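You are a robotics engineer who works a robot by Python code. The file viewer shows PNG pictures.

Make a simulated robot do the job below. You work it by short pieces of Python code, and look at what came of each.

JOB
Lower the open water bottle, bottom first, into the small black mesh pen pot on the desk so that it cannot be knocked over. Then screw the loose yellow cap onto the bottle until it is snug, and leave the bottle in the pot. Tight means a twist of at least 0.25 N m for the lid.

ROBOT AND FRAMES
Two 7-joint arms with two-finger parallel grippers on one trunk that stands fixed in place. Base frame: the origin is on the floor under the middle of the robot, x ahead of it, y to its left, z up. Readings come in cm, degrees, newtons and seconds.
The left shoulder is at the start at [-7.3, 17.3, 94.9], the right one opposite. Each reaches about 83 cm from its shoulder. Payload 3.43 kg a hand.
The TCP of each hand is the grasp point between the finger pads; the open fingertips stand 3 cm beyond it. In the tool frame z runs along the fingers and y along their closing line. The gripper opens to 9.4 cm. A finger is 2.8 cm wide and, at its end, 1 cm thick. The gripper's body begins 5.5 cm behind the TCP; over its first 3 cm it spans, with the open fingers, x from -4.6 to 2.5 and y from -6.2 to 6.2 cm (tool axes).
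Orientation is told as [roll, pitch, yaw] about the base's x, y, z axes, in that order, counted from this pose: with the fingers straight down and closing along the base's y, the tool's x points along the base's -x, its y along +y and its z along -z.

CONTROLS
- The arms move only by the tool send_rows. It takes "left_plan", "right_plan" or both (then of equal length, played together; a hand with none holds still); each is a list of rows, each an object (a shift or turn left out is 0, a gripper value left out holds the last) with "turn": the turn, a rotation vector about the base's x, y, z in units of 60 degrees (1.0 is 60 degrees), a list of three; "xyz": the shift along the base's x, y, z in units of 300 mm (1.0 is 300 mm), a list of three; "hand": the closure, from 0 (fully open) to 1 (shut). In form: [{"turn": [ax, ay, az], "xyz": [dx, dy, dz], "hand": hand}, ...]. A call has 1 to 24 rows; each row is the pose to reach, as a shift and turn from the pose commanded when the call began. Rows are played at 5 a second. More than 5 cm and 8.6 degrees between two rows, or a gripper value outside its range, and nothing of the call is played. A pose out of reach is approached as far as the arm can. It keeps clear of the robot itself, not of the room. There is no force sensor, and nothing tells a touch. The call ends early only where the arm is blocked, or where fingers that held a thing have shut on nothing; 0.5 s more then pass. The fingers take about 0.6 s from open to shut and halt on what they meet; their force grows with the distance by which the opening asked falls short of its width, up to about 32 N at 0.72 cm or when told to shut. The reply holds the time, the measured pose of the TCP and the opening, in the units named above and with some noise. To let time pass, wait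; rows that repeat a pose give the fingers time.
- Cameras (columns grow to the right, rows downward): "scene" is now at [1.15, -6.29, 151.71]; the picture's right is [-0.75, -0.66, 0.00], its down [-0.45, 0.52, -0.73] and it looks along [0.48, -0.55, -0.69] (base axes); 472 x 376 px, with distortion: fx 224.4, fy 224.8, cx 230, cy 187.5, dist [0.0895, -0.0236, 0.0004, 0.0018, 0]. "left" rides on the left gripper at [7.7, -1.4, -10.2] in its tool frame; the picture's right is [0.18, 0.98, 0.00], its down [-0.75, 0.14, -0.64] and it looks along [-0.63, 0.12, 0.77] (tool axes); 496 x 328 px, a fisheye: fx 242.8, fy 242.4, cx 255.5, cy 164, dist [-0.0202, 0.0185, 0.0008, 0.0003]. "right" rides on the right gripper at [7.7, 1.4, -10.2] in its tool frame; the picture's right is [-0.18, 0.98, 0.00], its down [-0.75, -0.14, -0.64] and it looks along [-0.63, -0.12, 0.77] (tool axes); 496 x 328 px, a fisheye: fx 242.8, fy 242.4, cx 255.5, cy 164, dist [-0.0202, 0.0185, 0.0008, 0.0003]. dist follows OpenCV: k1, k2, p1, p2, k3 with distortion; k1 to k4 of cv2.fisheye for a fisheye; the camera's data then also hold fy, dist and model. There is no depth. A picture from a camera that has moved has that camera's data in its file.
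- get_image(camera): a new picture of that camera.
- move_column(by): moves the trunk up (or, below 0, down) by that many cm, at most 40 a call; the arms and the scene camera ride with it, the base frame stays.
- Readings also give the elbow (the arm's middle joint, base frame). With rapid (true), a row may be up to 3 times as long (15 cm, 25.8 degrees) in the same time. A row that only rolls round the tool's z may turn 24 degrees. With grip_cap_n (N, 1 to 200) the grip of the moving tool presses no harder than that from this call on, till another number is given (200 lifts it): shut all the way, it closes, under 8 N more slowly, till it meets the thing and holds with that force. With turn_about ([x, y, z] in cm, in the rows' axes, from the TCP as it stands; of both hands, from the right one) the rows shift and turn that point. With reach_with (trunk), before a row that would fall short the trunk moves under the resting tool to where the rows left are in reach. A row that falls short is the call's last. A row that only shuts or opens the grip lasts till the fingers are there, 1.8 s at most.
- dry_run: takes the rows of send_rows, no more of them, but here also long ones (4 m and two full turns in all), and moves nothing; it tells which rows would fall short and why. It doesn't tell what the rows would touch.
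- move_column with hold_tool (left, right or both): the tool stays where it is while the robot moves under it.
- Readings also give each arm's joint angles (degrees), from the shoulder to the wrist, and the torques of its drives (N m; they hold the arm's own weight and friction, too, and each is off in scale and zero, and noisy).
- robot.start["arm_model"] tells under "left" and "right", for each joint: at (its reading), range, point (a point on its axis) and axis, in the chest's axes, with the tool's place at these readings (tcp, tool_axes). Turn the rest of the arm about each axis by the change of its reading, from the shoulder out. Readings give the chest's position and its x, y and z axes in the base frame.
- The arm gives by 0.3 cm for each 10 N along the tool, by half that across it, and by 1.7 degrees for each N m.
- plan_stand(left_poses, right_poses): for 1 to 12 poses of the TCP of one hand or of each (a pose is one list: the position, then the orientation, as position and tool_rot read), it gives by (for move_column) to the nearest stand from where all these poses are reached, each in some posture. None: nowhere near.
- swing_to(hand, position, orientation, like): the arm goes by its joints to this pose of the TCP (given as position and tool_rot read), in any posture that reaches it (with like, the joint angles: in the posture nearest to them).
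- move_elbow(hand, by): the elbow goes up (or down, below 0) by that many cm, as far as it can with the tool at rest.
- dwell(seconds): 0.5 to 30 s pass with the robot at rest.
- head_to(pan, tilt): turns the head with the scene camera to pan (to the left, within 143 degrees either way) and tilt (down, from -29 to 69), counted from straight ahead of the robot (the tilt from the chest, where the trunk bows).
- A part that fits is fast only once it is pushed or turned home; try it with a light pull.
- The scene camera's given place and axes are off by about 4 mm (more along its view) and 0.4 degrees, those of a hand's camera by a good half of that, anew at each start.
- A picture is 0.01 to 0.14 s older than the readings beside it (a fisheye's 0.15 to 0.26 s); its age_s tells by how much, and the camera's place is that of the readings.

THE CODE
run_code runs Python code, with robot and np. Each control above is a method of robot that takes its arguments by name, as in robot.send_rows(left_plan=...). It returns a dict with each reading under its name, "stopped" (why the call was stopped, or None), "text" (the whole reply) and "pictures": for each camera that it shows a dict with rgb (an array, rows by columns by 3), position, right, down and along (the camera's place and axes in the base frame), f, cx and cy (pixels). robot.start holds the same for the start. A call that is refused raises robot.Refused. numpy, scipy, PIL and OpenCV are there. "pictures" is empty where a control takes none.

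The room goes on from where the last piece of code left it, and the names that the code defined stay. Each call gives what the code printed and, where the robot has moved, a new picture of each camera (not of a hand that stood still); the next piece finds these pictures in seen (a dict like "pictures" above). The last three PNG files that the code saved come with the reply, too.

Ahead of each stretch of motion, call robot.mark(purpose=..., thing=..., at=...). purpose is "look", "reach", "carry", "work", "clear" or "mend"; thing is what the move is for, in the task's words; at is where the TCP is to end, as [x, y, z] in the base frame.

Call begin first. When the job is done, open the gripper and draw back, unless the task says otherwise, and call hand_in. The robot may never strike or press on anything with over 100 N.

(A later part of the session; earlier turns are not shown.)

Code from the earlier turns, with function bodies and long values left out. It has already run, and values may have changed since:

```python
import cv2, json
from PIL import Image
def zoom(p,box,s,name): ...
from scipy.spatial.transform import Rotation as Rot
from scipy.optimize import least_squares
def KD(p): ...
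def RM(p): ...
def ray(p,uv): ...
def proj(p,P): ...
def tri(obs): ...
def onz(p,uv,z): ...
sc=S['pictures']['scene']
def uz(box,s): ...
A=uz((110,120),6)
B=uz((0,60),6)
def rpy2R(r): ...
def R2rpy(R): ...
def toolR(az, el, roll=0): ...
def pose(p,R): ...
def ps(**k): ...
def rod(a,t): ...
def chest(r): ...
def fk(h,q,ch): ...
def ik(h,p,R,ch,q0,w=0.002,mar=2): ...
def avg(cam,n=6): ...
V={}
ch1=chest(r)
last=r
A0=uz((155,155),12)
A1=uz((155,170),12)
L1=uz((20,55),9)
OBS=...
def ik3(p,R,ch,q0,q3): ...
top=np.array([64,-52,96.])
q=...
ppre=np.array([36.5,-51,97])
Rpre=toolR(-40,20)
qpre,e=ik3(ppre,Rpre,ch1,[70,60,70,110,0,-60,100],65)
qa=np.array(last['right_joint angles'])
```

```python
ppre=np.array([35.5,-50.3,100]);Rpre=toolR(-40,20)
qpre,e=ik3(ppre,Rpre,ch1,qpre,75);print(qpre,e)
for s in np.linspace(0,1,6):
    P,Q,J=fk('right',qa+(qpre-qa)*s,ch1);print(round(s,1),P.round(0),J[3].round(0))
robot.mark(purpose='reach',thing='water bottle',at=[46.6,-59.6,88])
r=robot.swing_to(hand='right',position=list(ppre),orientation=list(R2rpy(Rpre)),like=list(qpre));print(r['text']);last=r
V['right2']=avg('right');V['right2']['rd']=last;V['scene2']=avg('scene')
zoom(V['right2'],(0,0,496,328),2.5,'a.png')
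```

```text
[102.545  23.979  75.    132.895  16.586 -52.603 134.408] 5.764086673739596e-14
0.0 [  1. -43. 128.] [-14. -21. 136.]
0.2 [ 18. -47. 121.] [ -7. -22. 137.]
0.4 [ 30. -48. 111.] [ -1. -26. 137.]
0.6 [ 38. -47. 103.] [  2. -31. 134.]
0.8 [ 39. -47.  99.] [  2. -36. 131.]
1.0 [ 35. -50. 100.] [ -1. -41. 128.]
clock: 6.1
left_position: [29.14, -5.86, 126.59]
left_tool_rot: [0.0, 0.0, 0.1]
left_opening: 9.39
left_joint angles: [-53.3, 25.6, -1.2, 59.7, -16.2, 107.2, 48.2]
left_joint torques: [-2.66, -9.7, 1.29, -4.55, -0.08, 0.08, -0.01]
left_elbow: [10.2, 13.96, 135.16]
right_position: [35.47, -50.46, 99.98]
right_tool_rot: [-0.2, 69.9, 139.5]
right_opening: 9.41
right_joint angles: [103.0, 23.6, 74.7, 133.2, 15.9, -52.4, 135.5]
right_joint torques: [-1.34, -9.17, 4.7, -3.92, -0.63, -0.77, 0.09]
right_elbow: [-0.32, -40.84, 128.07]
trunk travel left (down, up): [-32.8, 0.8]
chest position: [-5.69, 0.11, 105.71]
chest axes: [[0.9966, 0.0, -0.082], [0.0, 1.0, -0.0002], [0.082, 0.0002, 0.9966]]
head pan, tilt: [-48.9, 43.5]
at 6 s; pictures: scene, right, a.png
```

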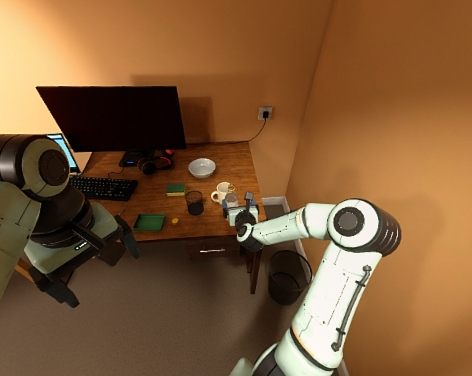

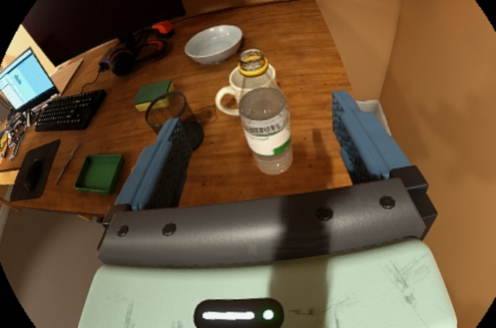

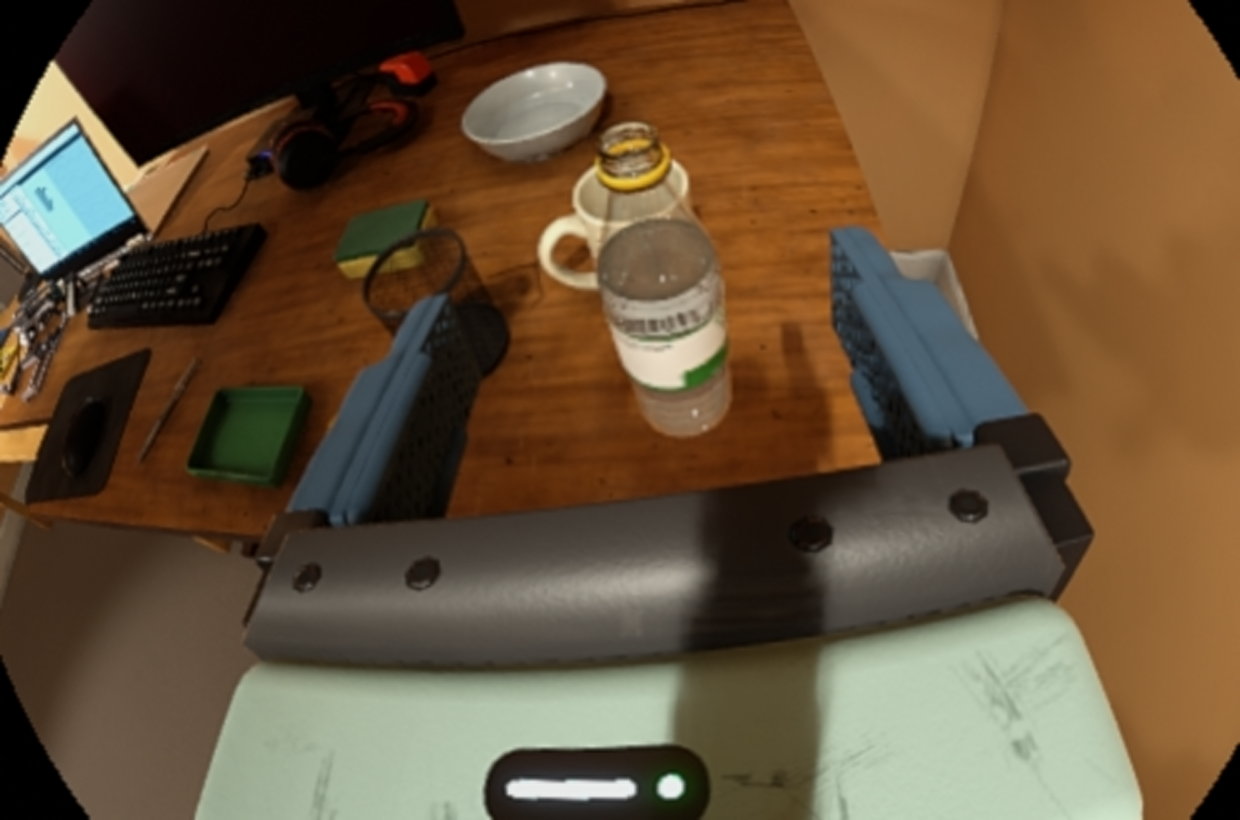

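```python
def circ(c,r,n=48,R=np.eye(3)):
    t=np.linspace(0,2*np.pi,n); return np.array(c)+np.stack([r*np.cos(t),r*np.sin(t),0*t],1)@R.T
def over(p,box,s,name,curves=(),gain=1.0,gamma=1.0):
    x0,y0,x1,y1=box
    c=cv2.resize(np.ascontiguousarray(p['rgb'][y0:y1,x0:x1]),None,fx=s,fy=s,interpolation=cv2.INTER_CUBIC)
    c=np.clip(255*(c/255.*gain)**gamma,0,255).astype(np.uint8)
    cols=[(0,255,255),(255,0,255),(0,255,0),(255,0,0),(80,80,255)]
    for i,C in enumerate(curves):
        uv=(proj(p,C)-[x0,y0]+.5)*s-.5
        for u in uv:
            if np.all(np.abs(u)<1e4): cv2.circle(c,tuple(int(round(a)) for a in u),1,cols[i%5],-1)
    Image.fromarray(c).save(name)
over(V['right2'],(205,40,315,180),8,'a.png')
over(V['right2'],(125,70,225,160),11,'b.png',gamma=.7)
print(V['right2']['position'],V['scene2']['position'])
over(V['scene2'],(200,170,300,260),10,'c.png',gamma=.8)
```

```text
[ 29.22 -46.98 110.62] [  1.02  -6.26 162.31]
at 6 s; pictures: a.png, b.png, c.png
```

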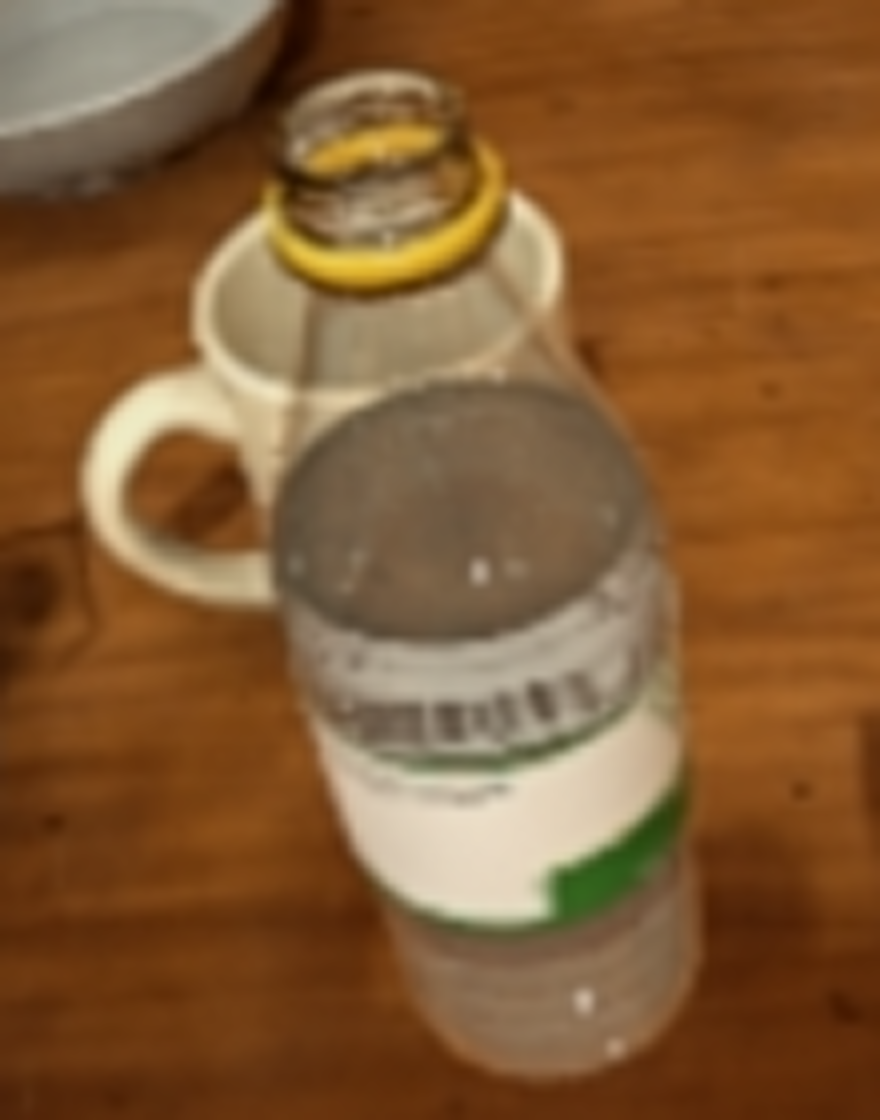

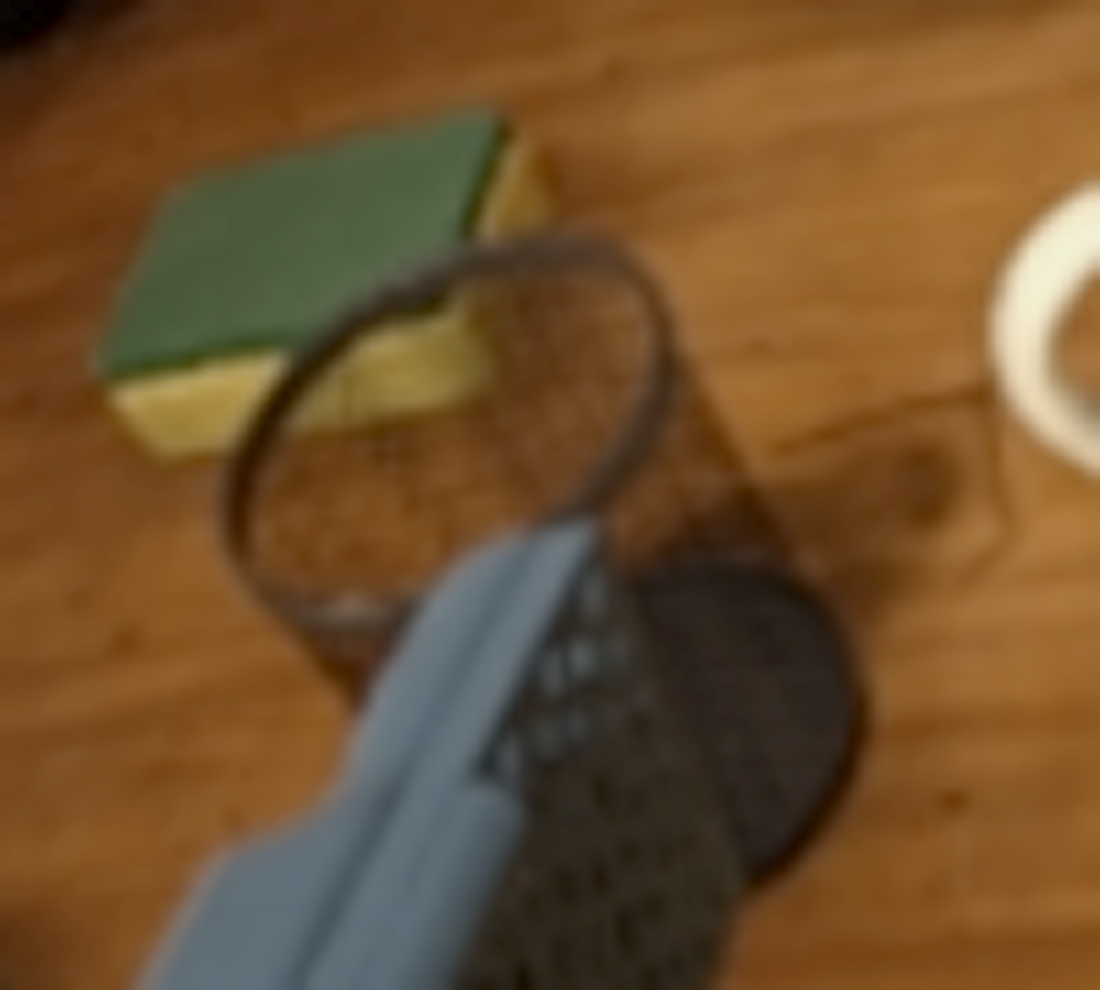

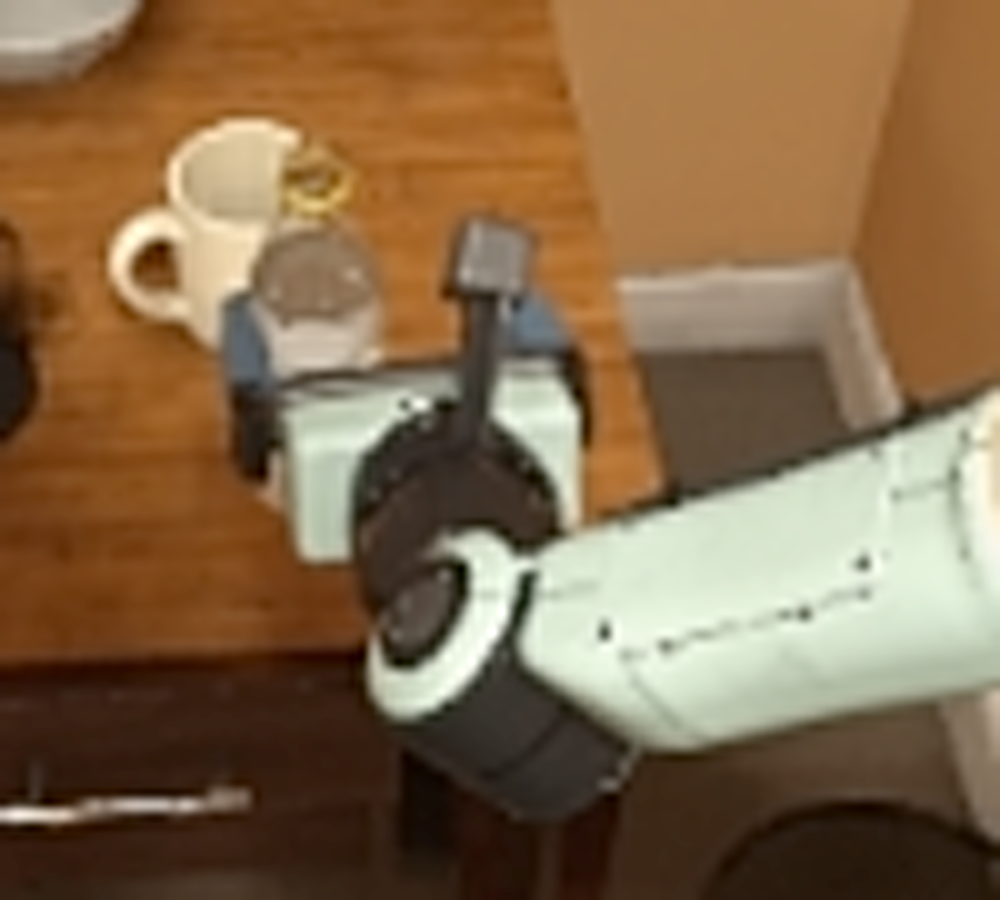

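```python
Ra=uz((205,40),8);Rb=uz((125,70),11);R1=uz((170,50),6)
def corr(p,d):
    q=dict(p);M=RM(p);q['position']=np.array(p['position'])+M@d[:3];M2=M@Rot.from_rotvec(np.radians(d[3:])).as_matrix()
    q['right'],q['down'],q['along']=M2.T;return q
def camof(k): return k.rstrip('0123456789')
def cdist(p,C,uvs):
    u=proj(p,C); a=u[:-1];b=u[1:];d=b-a;out=[]
    for w in uvs:
        w=np.array(w);t=np.clip(((w-a)*d).sum(1)/(d*d).sum(1),0,1);e=w-(a+t[:,None]*d);n=np.hypot(*e.T);i=n.argmin()
        out.append(n[i]*np.sign(d[i,0]*e[i,1]-d[i,1]*e[i,0]))
    return np.array(out)
G=dict(bx=46.6,by=-59.6,zring=95.3,rring=1.5,zmouth=96.8,rmouth=1.2,zw=89.6,rw=3,zl0=82,zl1=86,rb=3.1,zd=75.5,rbb=2.8,px=64,py=-52,zrim=84.5,rrim=4,rpb=4,cx=64.5,cy=-39.5,hc=1.3,mx=56.5,my=-66,mz=84.6,rm=4,kx=27.7,ky=-64.4,s1x=57,s1y=-54,nx=65,ny=-60)
PT=[];ED=[]
def addpt(f,o,s=.6):
    for k,uv in o: PT.append((k,f,np.array(uv),s))
addpt(lambda g:[g['cx'],g['cy'],g['zd']+g['hc']/2],OBS['cap'])
addpt(lambda g:[g['px'],g['py'],g['zd']+.3],OBS['potbot'])
addpt(lambda g:[g['px'],g['py'],g['zrim']],OBS['potrim'])
addpt(lambda g:[g['bx'],g['by'],g['zring']],OBS['ring'])
addpt(lambda g:[g['bx'],g['by'],g['zw']],OBS['water'])
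addpt(lambda g:[g['mx'],g['my'],g['mz']],OBS['mugrim'])
addpt(lambda g:[g['kx'],g['ky'],g['zd']],[('scene0',A(975,594)),('left0',(37,22)),('right1',R1(205,445)),('left1',(59,14))],1.0)
addpt(lambda g:[g['nx'],g['ny'],g['zd']],[('scene0',A0(580,377)),('right2',Rb(922,482))],1.0)
cRING=lambda g:circ([g['bx'],g['by'],g['zring']],g['rring'])
cMOUTH=lambda g:circ([g['bx'],g['by'],g['zmouth']],g['rmouth'])
cWATER=lambda g:circ([g['bx'],g['by'],g['zw']],g['rw'])
cL0=lambda g:circ([g['bx'],g['by'],g['zl0']],g['rb'])
cL1=lambda g:circ([g['bx'],g['by'],g['zl1']],g['rb'])
cBB=lambda g:circ([g['bx'],g['by'],g['zd']+.6],g['rbb'])
cRIM=lambda g:circ([g['px'],g['py'],g['zrim']],g['rrim'])
cPB=lambda g:circ([g['px'],g['py'],g['zd']+.3],g['rpb'])
cMUG=lambda g:circ([g['mx'],g['my'],g['mz']],g['rm'])
def added(k,f,U,pts,s=.5): ED.append((k,f,[U(*a) for a in pts],s))
added('right2',cRING,Ra,[(278,222),(310,262),(370,273),(440,253),(488,205),(485,165),(400,137),(330,157)])
added('right2',cMOUTH,Ra,[(282,145),(310,178),(370,178),(430,158),(462,118),(430,85),(375,80),(310,102)])
added('right2',cWATER,Ra,[(272,540),(320,613),(430,640),(550,610),(630,535),(640,470),(580,400),(480,378),(370,408),(295,475)])
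added('right2',cL1,Ra,[(340,740),(440,765),(540,755),(620,718)])
added('right2',cL0,Ra,[(390,897),(450,925),(510,932),(600,908)])
added('right2',cBB,Ra,[(430,1025),(480,1065),(550,1080),(630,1058),(685,1005)],1)
added('right2',cRIM,Rb,[(235,510),(275,405),(370,315),(480,262),(580,248),(645,300),(662,380),(615,475),(350,613),(265,585)])
added('right2',cPB,Rb,[(700,560),(780,568),(845,640),(868,720),(835,815),(770,880)])
added('right2',cMUG,Ra,[(203,310),(235,370),(320,398),(240,230),(553,260),(535,210)])
SIG={'scene':np.array([.3,.3,.5,.3,.3,.3]),'left':np.array([.18,.18,.28,.18,.18,.18])};SIG['right']=SIG['left']
PRI={'hc':(1.3,.2)}
def solve(show=True):
    global G,CE,VC
    ks=list(G);views=sorted({a[0] for a in PT+ED});cams=['scene','left','right'];n=len(ks)
    def unpack(x):
        g=dict(zip(ks,x[:n]));ce={c:x[n+6*i:n+6*i+6] for i,c in enumerate(cams)};ve={v:x[n+18+6*i:n+24+6*i] for i,v in enumerate(views)}
        return g,ce,ve,{v:corr(V[v],ce[camof(v)]+ve[v]) for v in views}
    x0=np.r_[[G[k] for k in ks],np.zeros(18+6*len(views))]
    def f(x):
        g,ce,ve,vc=unpack(x);o=[(x[:n]-x0[:n])/20]
        for k,fn,uv,s in PT:o.append((proj(vc[k],fn(g))[0]-uv)/s)
        for k,fn,uvs,s in ED:o.append(cdist(vc[k],fn(g),uvs)/s)
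        for c in cams:o.append(ce[c]/SIG[c])
        for v in views:o.append(ve[v]/np.array([.06]*3+[.1]*3)*(20 if V[v].get('exact') else 1))
        o.append([(g[k]-m)/s for k,(m,s) in PRI.items()])
        return np.concatenate(o)
    s=least_squares(f,x0,loss='soft_l1',f_scale=2,max_nfev=25);G,CE,ve,VC=unpack(s.x)
    sd=np.sqrt(np.diag(np.linalg.inv(s.jac.T@s.jac)))
    if show:
        print('cost',s.cost,len(s.fun));print(', '.join(f'{k}={G[k]:.2f}±{e:.2f}' for k,e in zip(ks,sd)));print(CE)
solve()
over(VC['right2'],(125,40,345,200),6,'a.png',[f(G) for f in (cRING,cMOUTH,cWATER,cL0,cL1,cBB,cRIM,cPB,cMUG)],gamma=.8)
```

```text
cost 23.36660248648379 203
bx=46.54±0.36, by=-59.65±0.32, zring=94.85±0.37, rring=1.48±0.04, zmouth=96.09±0.35, rmouth=1.18±0.04, zw=88.83±0.47, rw=2.87±0.06, zl0=81.59±0.67, zl1=86.49±0.56, rb=3.49±0.17, zd=74.83±0.47, rbb=3.29±0.24, px=63.65±0.44, py=-51.59±0.20, zrim=84.12±0.38, rrim=3.87±0.06, rpb=4.22±0.08, cx=65.08±0.51, cy=-40.03±0.26, hc=1.32±0.20, mx=56.72±0.55, my=-66.24±0.45, mz=84.05±0.57, rm=3.89±0.09, kx=27.29±0.29, ky=-63.89±0.31, s1x=57.00±20.00, s1y=-54.00±20.00, nx=64.71±0.53, ny=-58.76±0.33
{'scene': array([ 0.066,  0.166,  0.154, -0.261,  0.133,  0.055]), 'left': array([ 0.096,  0.056,  0.008, -0.151,  0.112, -0.022]), 'right': array([ 0.132,  0.005,  0.047, -0.098,  0.138, -0.025])}
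at 6 s; pictures: a.png
```

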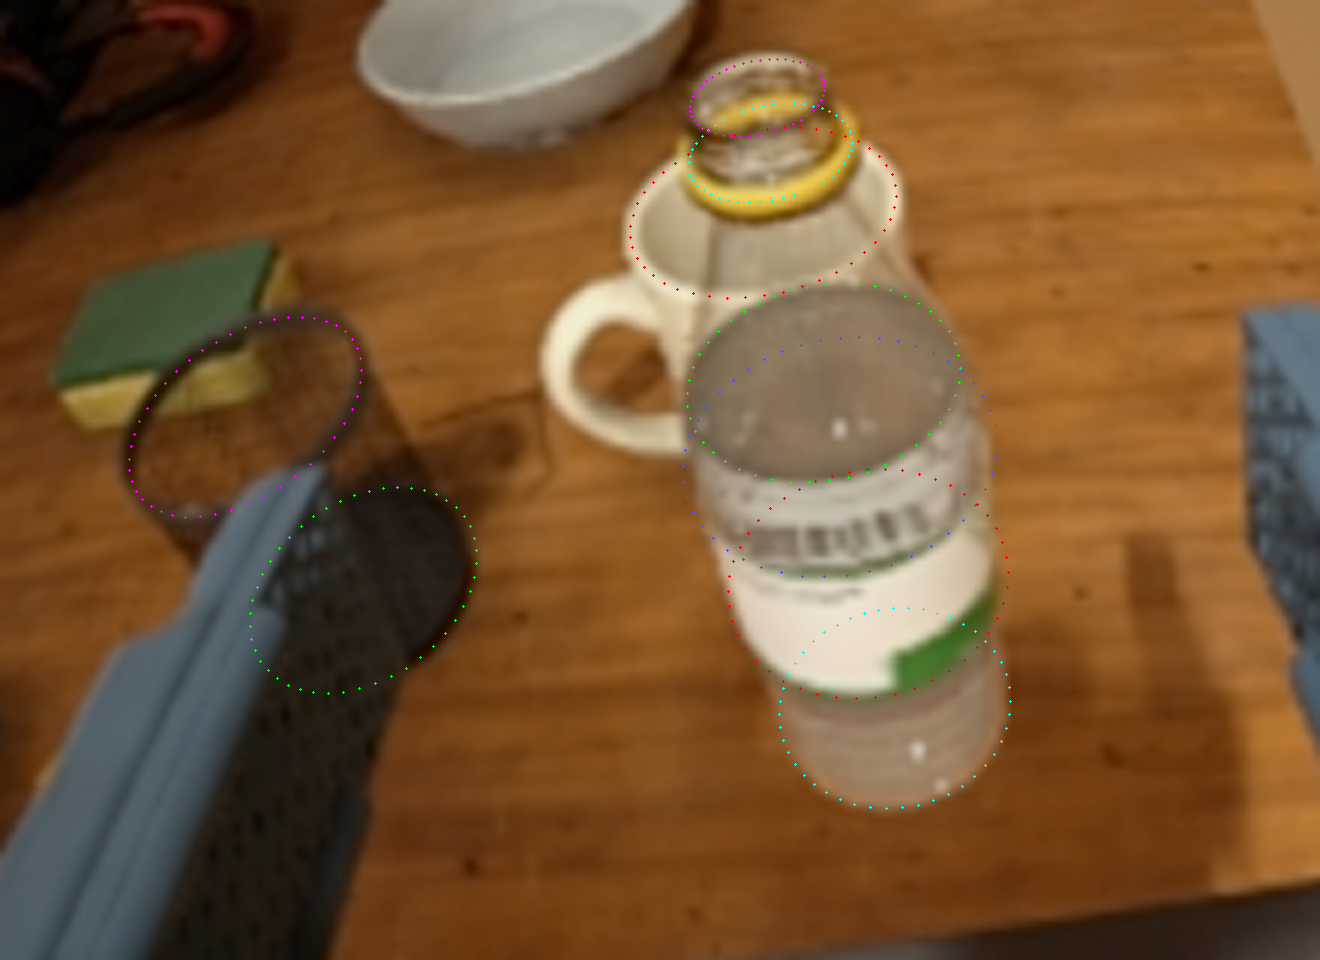

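```python
from scipy.spatial.transform import Slerp
from scipy.interpolate import PchipInterpolator
cmd=[ppre.copy(),Rpre.copy()]
LOG=[]
def meas(r): return np.array(r['right_position']),rpy2R(r['right_tool_rot'])
def mkrows(poses,hand=None):
    rows=[]
    for i,(p,R) in enumerate(poses):
        d={'xyz':[float(v) for v in (np.array(p)-cmd[0])/30],'turn':[float(v) for v in Rot.from_matrix(R@cmd[1].T).as_rotvec(degrees=True)/60]}
        h=hand[i] if isinstance(hand,(list,np.ndarray)) else hand
        if h is not None:d['hand']=float(h)
        rows.append(d)
    return rows
def rep(r):
    p,R=meas(r)
    print('t',r['clock'],'stop',r['stopped'],'pos',p,'err',(p-cmd[0]).round(2),'rot err',Rot.from_matrix(R@cmd[1].T).as_rotvec(degrees=True).round(1),'open',r['right_opening'],'\n  q',r['right_joint angles'],'tau',r['right_joint torques'],'chest',r['chest position'])
def play(poses,hand=None,quiet=False,**k):
    global last
    r=robot.send_rows(right_plan=mkrows(poses,hand),**k); cmd[0]=np.array(poses[-1][0],float);cmd[1]=poses[-1][1].copy();last=r
    LOG.append(({a:b for a,b in r.items() if a!='pictures'},cmd[0].copy(),cmd[1].copy()))
    if not quiet or r['stopped']: rep(r)
    if r['stopped'] or not r['text'].startswith('clock'): print(r['text'])
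    return r
def dry(poses): return robot.dry_run(right_plan=mkrows(poses))['text']
def path(wps,n,ease=True):
    P=[cmd[0]]+[np.array(w[0],float) for w in wps];Rs=[cmd[1]]+[w[1] for w in wps]
    d=[max(np.linalg.norm(P[i+1]-P[i]),np.degrees(Rot.from_matrix(Rs[i+1]@Rs[i].T).magnitude())*.5,1e-3) for i in range(len(wps))]
    u=np.r_[0,np.cumsum(d)]/sum(d);u[-1]=1;f=PchipInterpolator(u,np.array(P));sl=Slerp(u,Rot.from_matrix(Rs))
    s=np.arange(1,n+1)/n
    if ease:s=s-0.8*np.sin(2*np.pi*s)/(2*np.pi)
    s=np.clip(s,0,1)
    return [(f(a),sl(a).as_matrix()) for a in s]
def snap(i,cams=('right',)):
    for c in cams: V[f'{c}{i}']=avg(c);V[f'{c}{i}']['rd']={a:b for a,b in last.items() if a!='pictures'};V[f'{c}{i}']['cmd']=(cmd[0].copy(),cmd[1].copy())
Rg=toolR(-40,12);pg=np.array([G['bx'],G['by'],87.0])
p1=pg-9*Rg[:,2]
pp=path([(p1,Rg)],8)
print(dry(pp+[(pg,Rg),(pg+[0,0,12],Rg),([G['px'],G['py'],99],toolR(-30,12)),([G['px'],G['py'],87],toolR(-30,12))]))
play(pp);snap(3)
over(corr(V['right3'],CE['right']),(0,0,496,328),3,'a.png',[f(G) for f in (cRING,cMOUTH,cWATER,cL0,cL1,cBB,cRIM,cPB,cMUG)],gamma=.8)
```

```text
every row is in reach
t 8.3 stop None pos [ 39.9  -53.98  88.92] err [0.1  0.01 0.05] rot err [-0.1 -0.   0.3] open 9.41 
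  q [85.9, 53.0, 55.8, 118.0, -7.2, -65.3, 129.4] tau [-1.13, -13.44, 6.63, -1.1, -1.01, -0.69, 0.15] chest [-5.7, 0.09, 105.71]
at 8 s; pictures: scene, right, a.png
```

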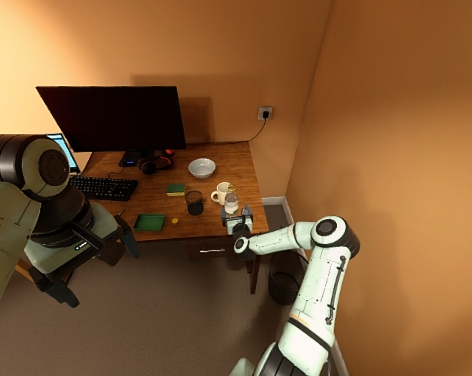

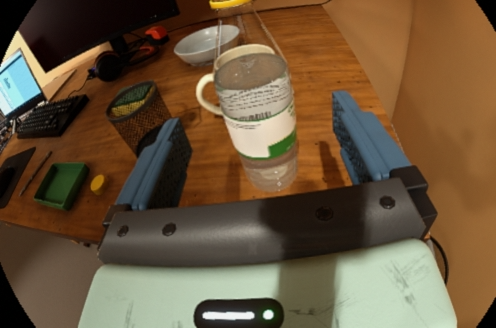

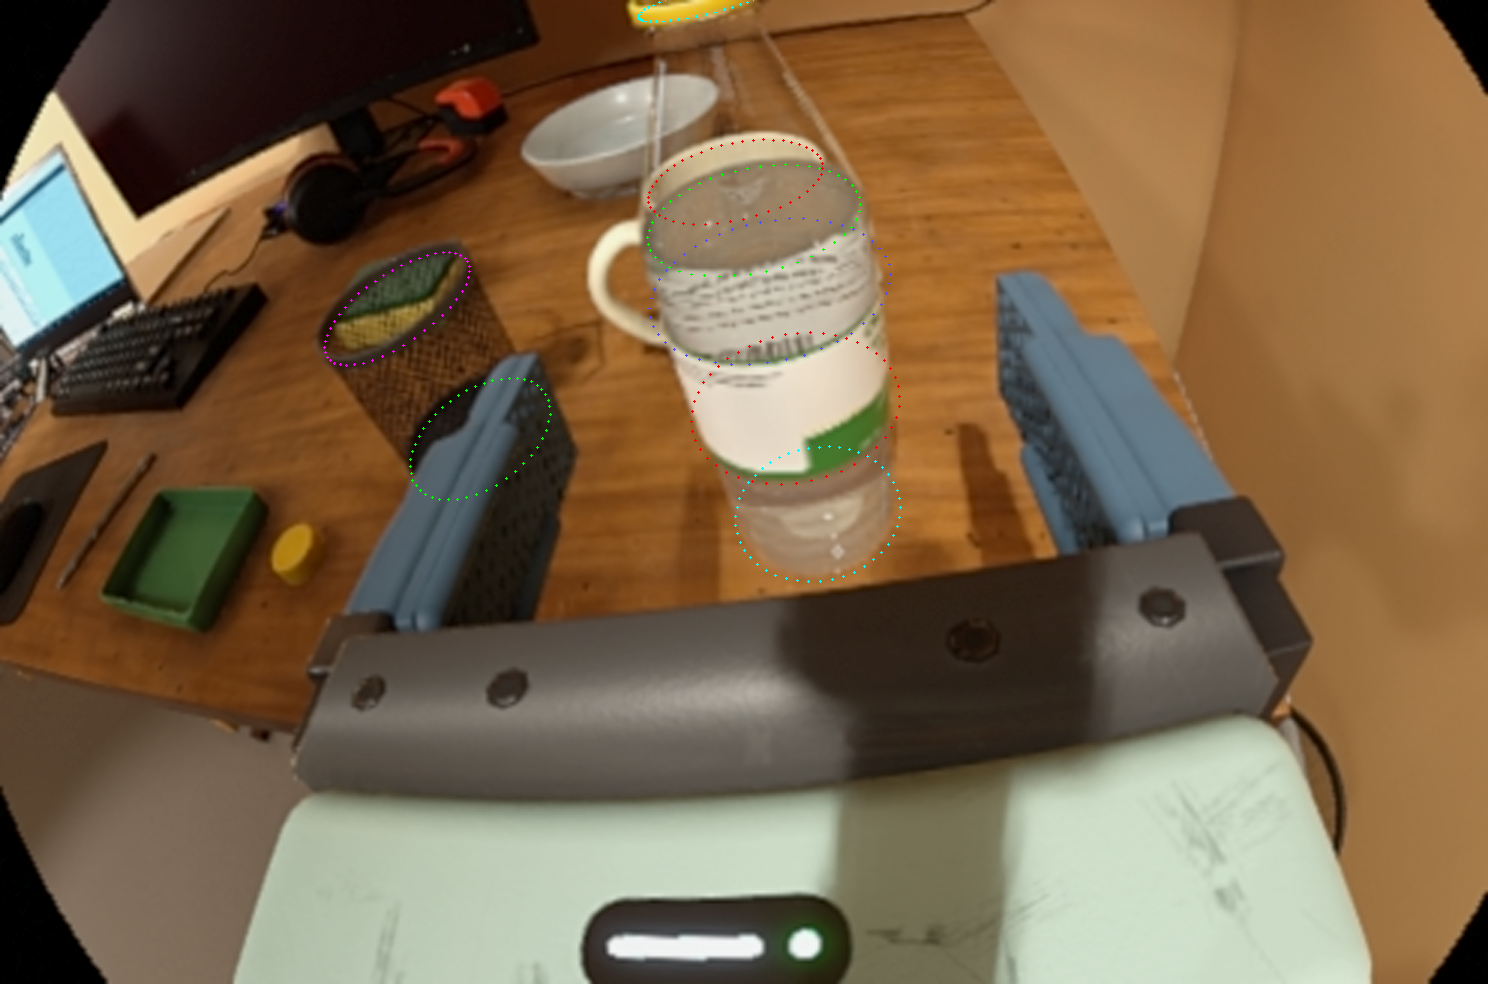

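```python
over(V['right3'],(80,65,210,205),8,'a.png',gamma=.7)
over(V['right3'],(190,0,330,200),6,'b.png')
over(V['right3'],(310,80,420,195),9,'c.png',gamma=.7)
```

```text
at 8 s; pictures: a.png, b.png, c.png
```

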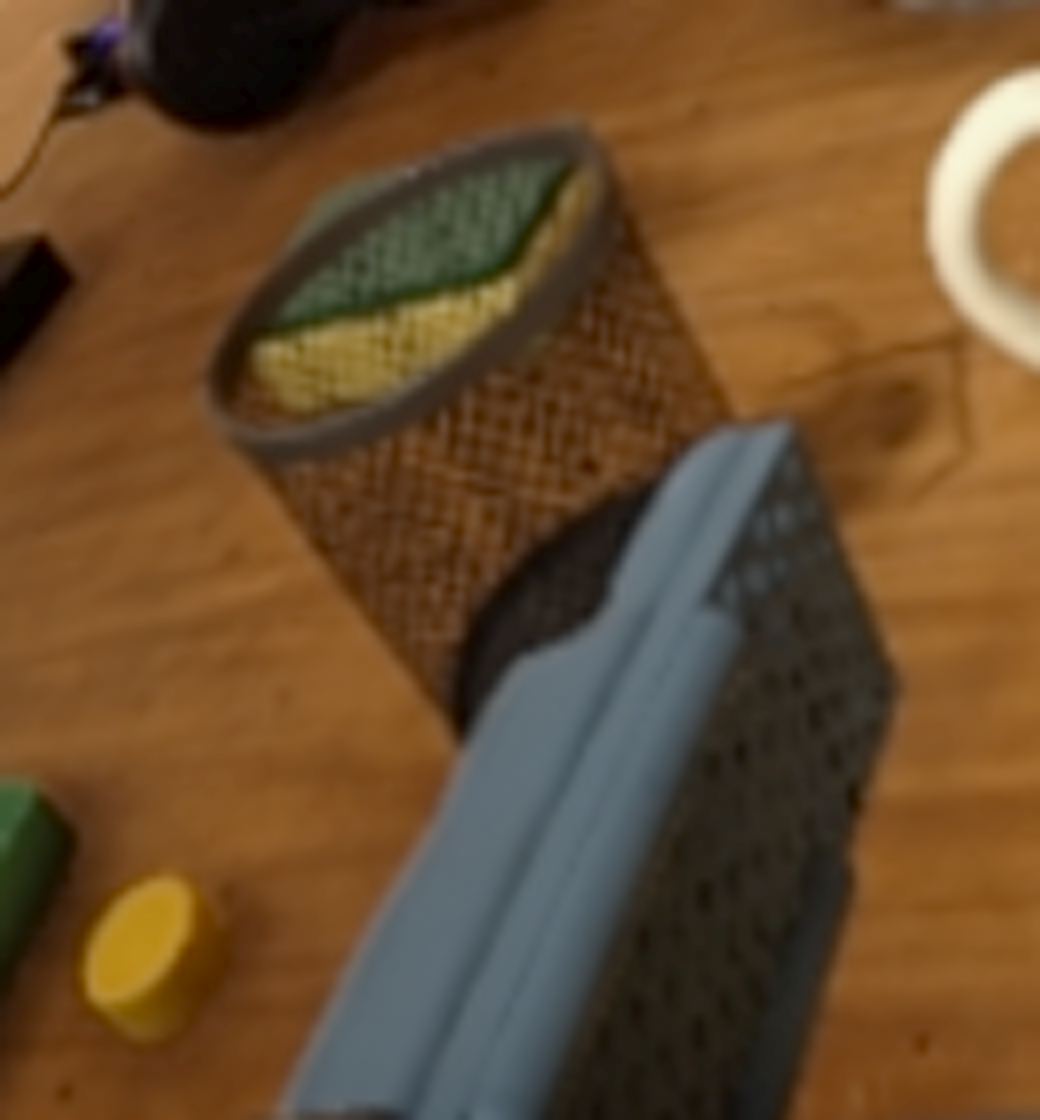

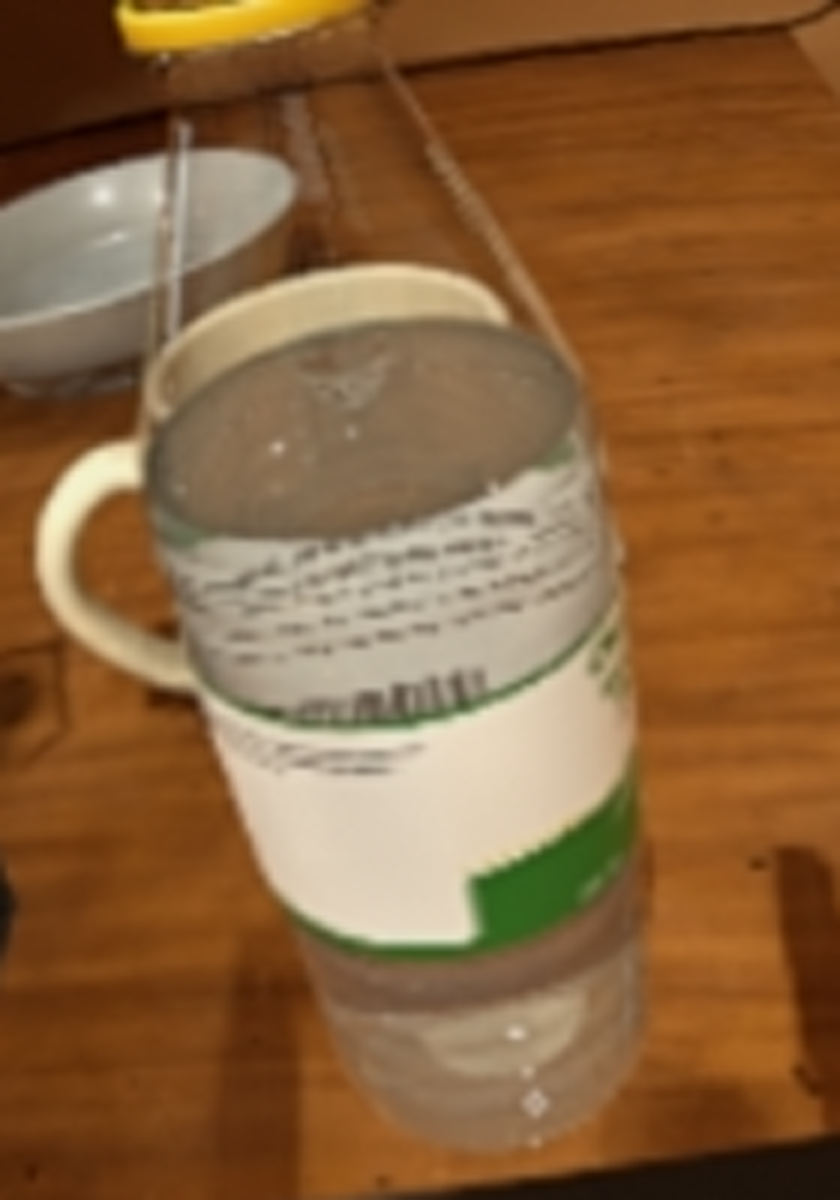

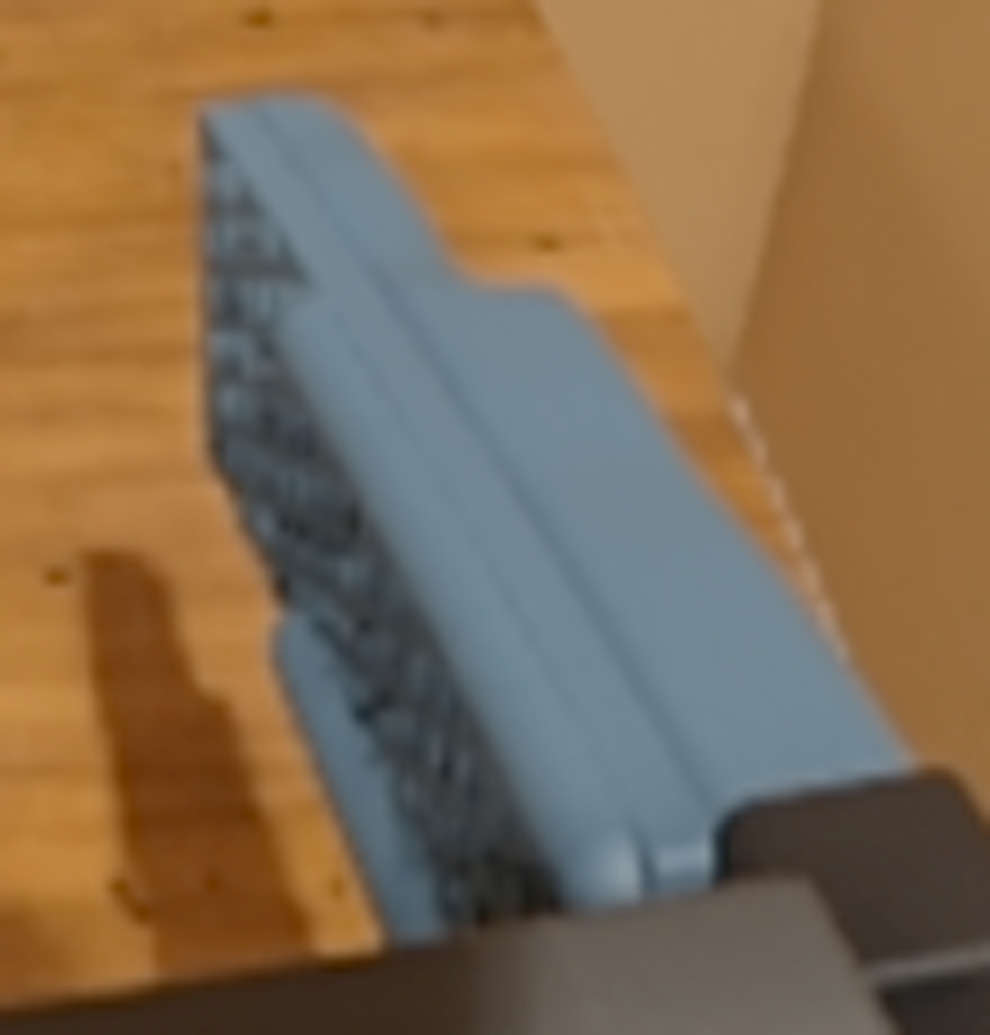

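```python
Ua=uz((80,65),8);Ub=uz((190,0),6);Uc=uz((310,80),9)
G.update(rc=1.5,fy=4.7,fz=3.0,fx=1.4);G.pop('s1x');G.pop('s1y')
PRI.update(fy=(4.7,.15),fz=(3,.05),fx=(1.4,.03))
cCT=lambda g:circ([g['cx'],g['cy'],g['zd']+g['hc']],g['rc']-.05)
cCB=lambda g:circ([g['cx'],g['cy'],g['zd']],g['rc'])
added('right3',cRIM,Ua,[(220,385),(260,310),(340,235),(430,177),(530,137),(585,140),(605,190),(565,270),(480,355),(390,415),(290,443),(235,425)])
added('right3',cPB,Ua,[(457,700),(480,610),(550,540),(630,492)])
added('right3',cCT,Ua,[(83,970),(105,915),(140,883),(172,877),(193,908),(175,960),(135,998),(100,1005)])
added('right3',cCB,Ua,[(140,1042),(175,1030),(215,980),(228,940)],.8)
added('right3',cWATER,Ub,[(148,460),(200,392),(300,340),(420,318),(520,330),(578,390),(545,455),(440,505),(300,540),(190,527)])
added('right3',cL1,Ub,[(205,685),(270,718),(360,725),(470,703),(560,660),(615,605)])
added('right3',cL0,Ub,[(292,910),(350,948),(440,958),(530,938),(600,890),(636,835)])
added('right3',cBB,Ub,[(370,1100),(430,1140),(500,1152),(570,1128),(625,1075)],1)
added('right3',cMUG,Ub,[(160,378),(210,322),(300,283),(400,270),(480,292)])
addpt(lambda g:[g['nx'],g['ny'],g['zd']],[('right3',Ua(888,412))],1.0)
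G.update(s1x=60,s1y=-54,s2x=41,s2y=-68)
addpt(lambda g:[g['s2x'],g['s2y'],g['zd']],[('right3',Ub(759,864)),('right2',Ra(801,790))],.4)
Tp,TR=meas(V['right3']['rd'])
pc=V['right3'];print('cam in tool',TR.T@(pc['position']-Tp),(TR.T@RM(pc)).T)
FC=[((1,-1),Ua(790,422)),((-1,-1),Ua(897,683)),((1,1),Uc(200,103)),((-1,1),Uc(210,455))]
for (sx,sy),uv in FC:
    print(uv,proj(pc,Tp+TR@[1.4*sx,4.7*sy,3]))
    addpt(lambda g,sx=sx,sy=sy,Tp=Tp,TR=TR:Tp+TR@[g['fx']*sx,g['fy']*sy,g['fz']],[('right3',uv)],.7)
solve()
over(VC['right3'],(80,0,345,205),5,'a.png',[f(G) for f in (cRING,cMOUTH,cWATER,cL0,cL1,cBB,cRIM,cPB,cMUG,cCT,cCB)],gamma=.8)
for sy,uv in [(-1,Ua(705,600)),(-1,Ua(738,628)),(1,Uc(310,288)),(1,Uc(282,330)),(1,Uc(283,605)),(1,Uc(275,650))]:
    o,d=ray(VC['right3'],uv);o=TR.T@(o-Tp);d=TR.T@d;print(o+d*(sy*G['fy']-o[1])/d[1],o+d*(1.3-o[0])/d[0])
```

```text
cam in tool [  7.695   1.439 -10.277] [[-0.183  0.983 -0.002]
 [-0.753 -0.142 -0.642]
 [-0.631 -0.116  0.767]]
(178.3125, 117.3125) [[179.149 118.8  ]]
(191.6875, 149.9375) [[192.921 152.617]]
(331.77777777777777, 91.0) [[327.225  93.857]]
(332.8888888888889, 130.11111111111111) [[328.319 131.982]]
cost 52.32910389529788 292
bx=46.66±0.18, by=-59.35±0.13, zring=94.99±0.16, rring=1.47±0.03, zmouth=96.21±0.15, rmouth=1.17±0.03, zw=88.99±0.16, rw=2.87±0.03, zl0=81.53±0.22, zl1=86.35±0.18, rb=3.28±0.06, zd=75.16±0.24, rbb=3.19±0.11, px=63.68±0.26, py=-51.36±0.11, zrim=84.33±0.19, rrim=3.86±0.04, rpb=4.21±0.06, cx=64.86±0.29, cy=-39.55±0.12, hc=1.17±0.09, mx=56.87±0.29, my=-66.01±0.21, mz=84.16±0.24, rm=3.86±0.06, kx=27.39±0.23, ky=-63.76±0.28, nx=64.73±0.34, ny=-58.39±0.19, rc=1.57±0.04, fy=4.86±0.07, fz=3.00±0.05, fx=1.39±0.02, s1x=60.00±20.00, s1y=-54.00±20.00, s2x=45.36±0.18, s2y=-66.00±0.17
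{'scene': array([ 0.002,  0.173,  0.108, -0.245,  0.035, -0.053]), 'left': array([ 0.107,  0.105,  0.083, -0.163,  0.148, -0.113]), 'right': array([-0.117,  0.047,  0.101, -0.136,  0.104, -0.016])}
[ 1.306 -4.858  0.56 ] [ 1.3   -4.865  0.57 ]
[ 0.861 -4.858  0.831] [ 1.3   -4.457  0.11 ]
[1.28  4.858 0.58 ] [1.3   4.847 0.547]
[0.683 4.858 1.132] [1.3   4.541 0.117]
[-1.325  4.858  0.953] [ 1.3    3.811 -2.34 ]
[-1.814  4.858  1.09 ] [ 1.3    3.681 -2.658]
at 8 s; pictures: a.png
```

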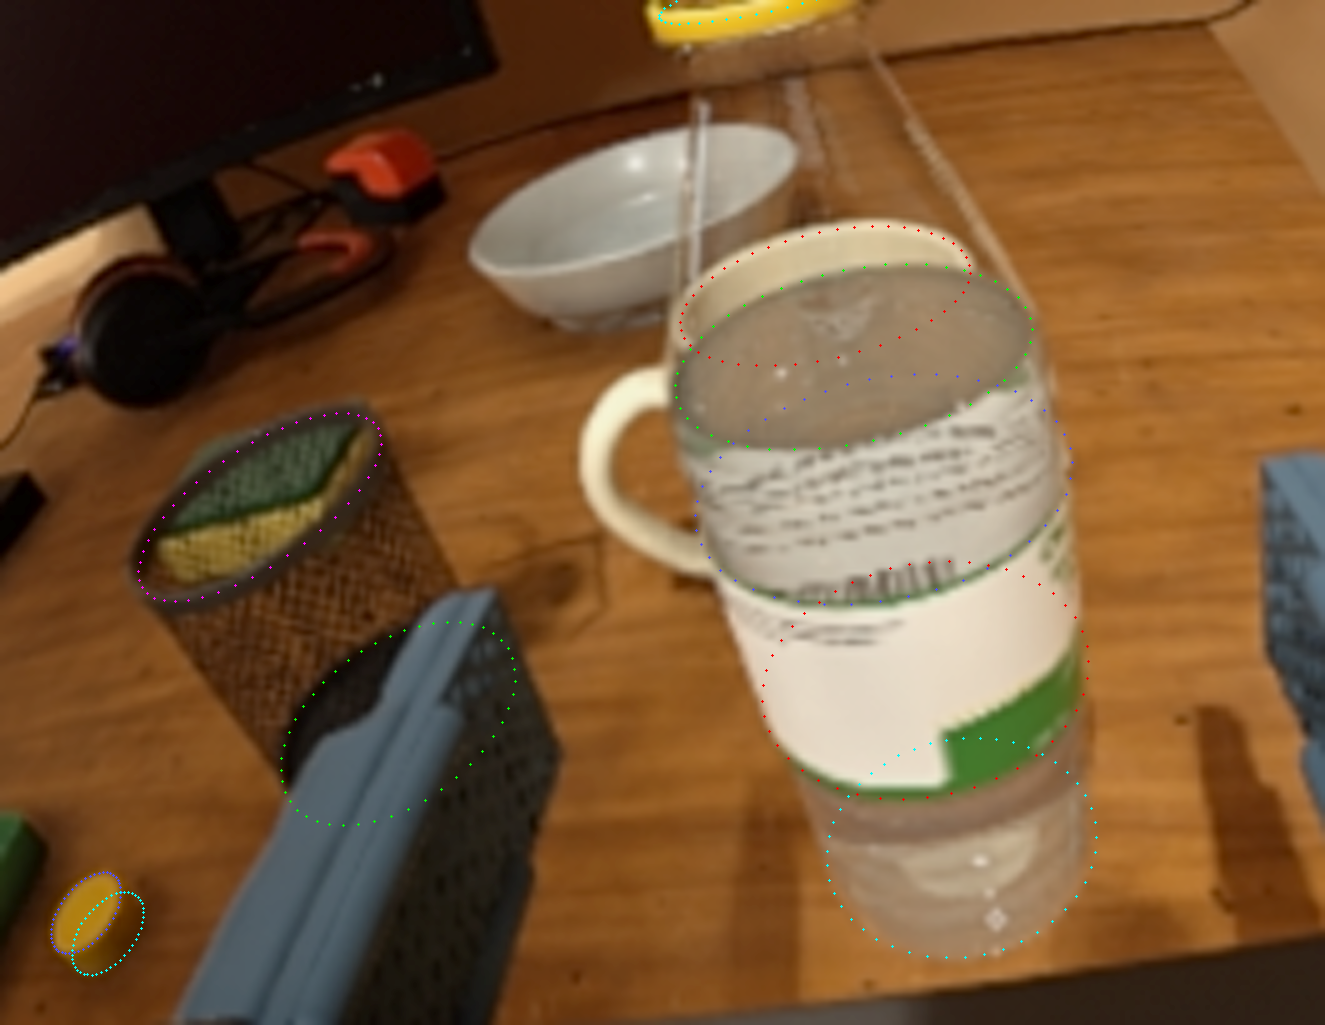

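```python
Rg=toolR(-40,7);OFFB=0.5
pg=np.array([G['bx'],G['by'],87.0])+OFFB*Rg[:,2]
pp=path([(pg,Rg)],8)
play(pp+[pp[-1]],hand=[0]*8+[1],grip_cap_n=13)
snap(4,('right','scene'))
over(corr(V['right4'],CE['right']),(0,0,496,328),3,'a.png',[f(G) for f in (cWATER,cL0,cL1,cRIM,cPB,cCT)],gamma=.8)
```

```text
t 12.1 stop None pos [ 47.06 -59.68  86.95] err [ 0.02 -0.01  0.01] rot err [ 0.1 -0.3  0.3] open 6.5 
  q [76.7, 63.2, 53.5, 93.3, -14.0, -55.7, 130.5] tau [-1.14, -16.03, 7.18, -2.01, -0.84, -0.95, 0.07] chest [-5.68, 0.1, 105.71]
at 12 s; pictures: scene, right, a.png
```

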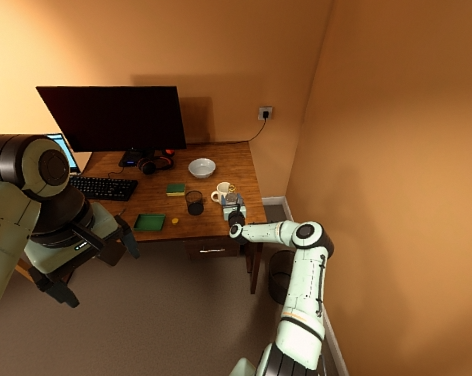

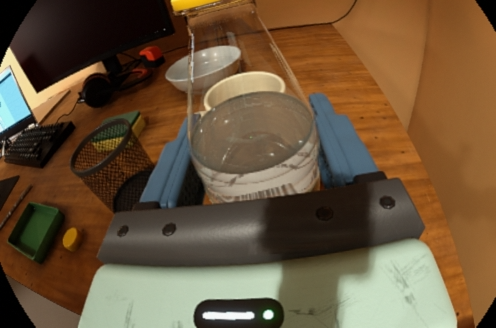

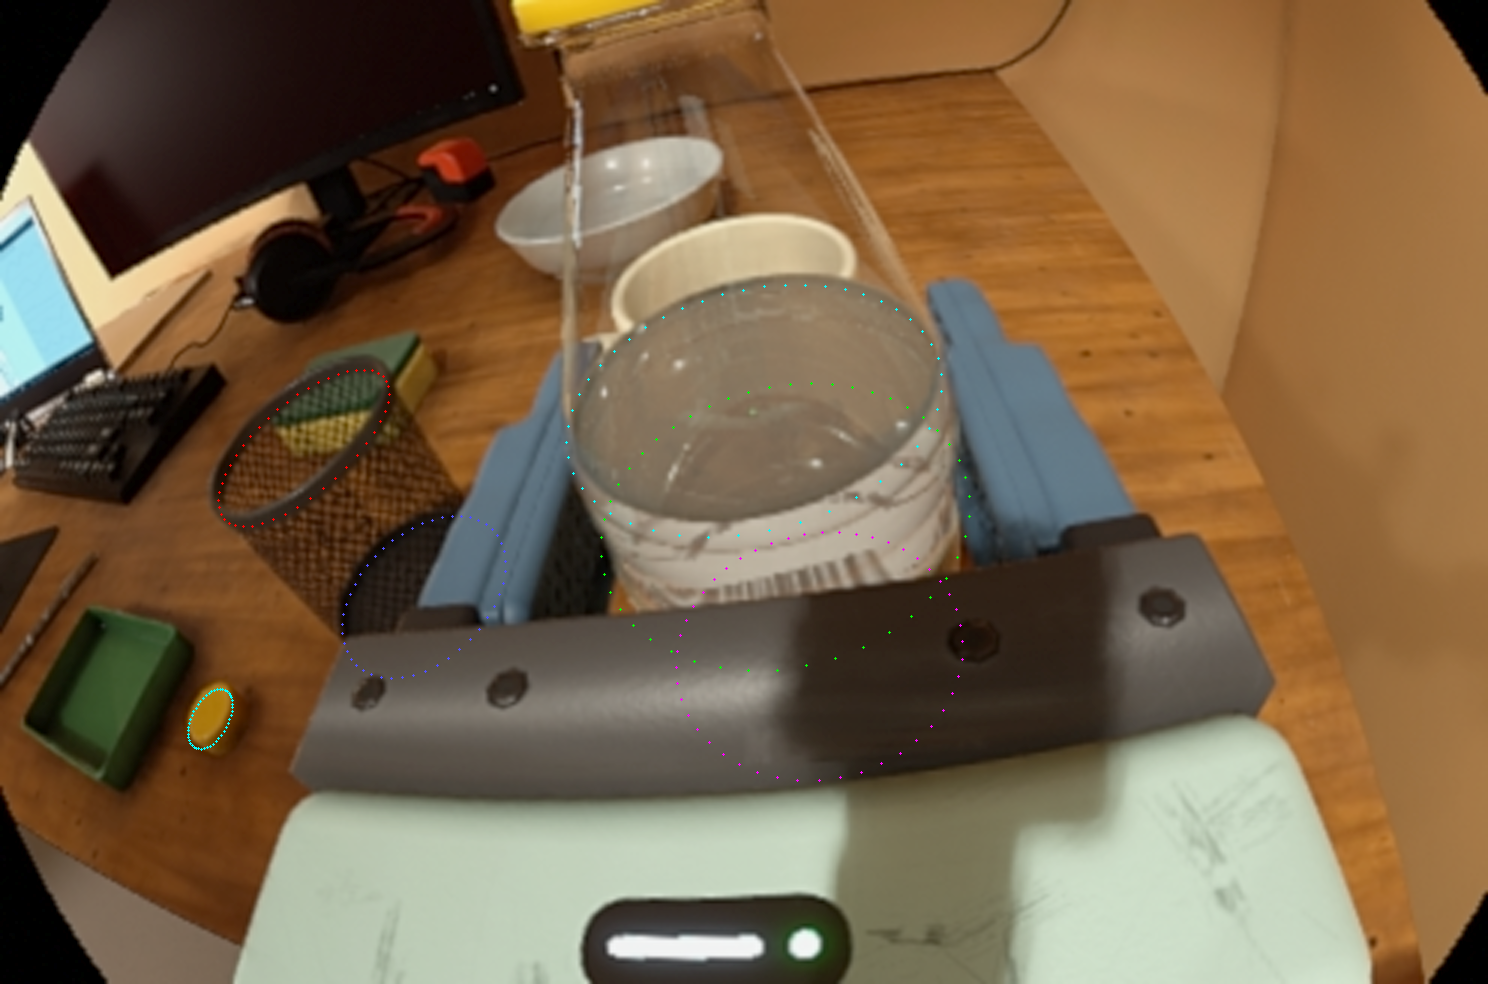

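```python
over(V['right4'],(50,110,170,265),7,'a.png',gamma=.7)
over(V['right4'],(160,0,340,210),5,'b.png')
```

```text
at 12 s; pictures: a.png, b.png
```

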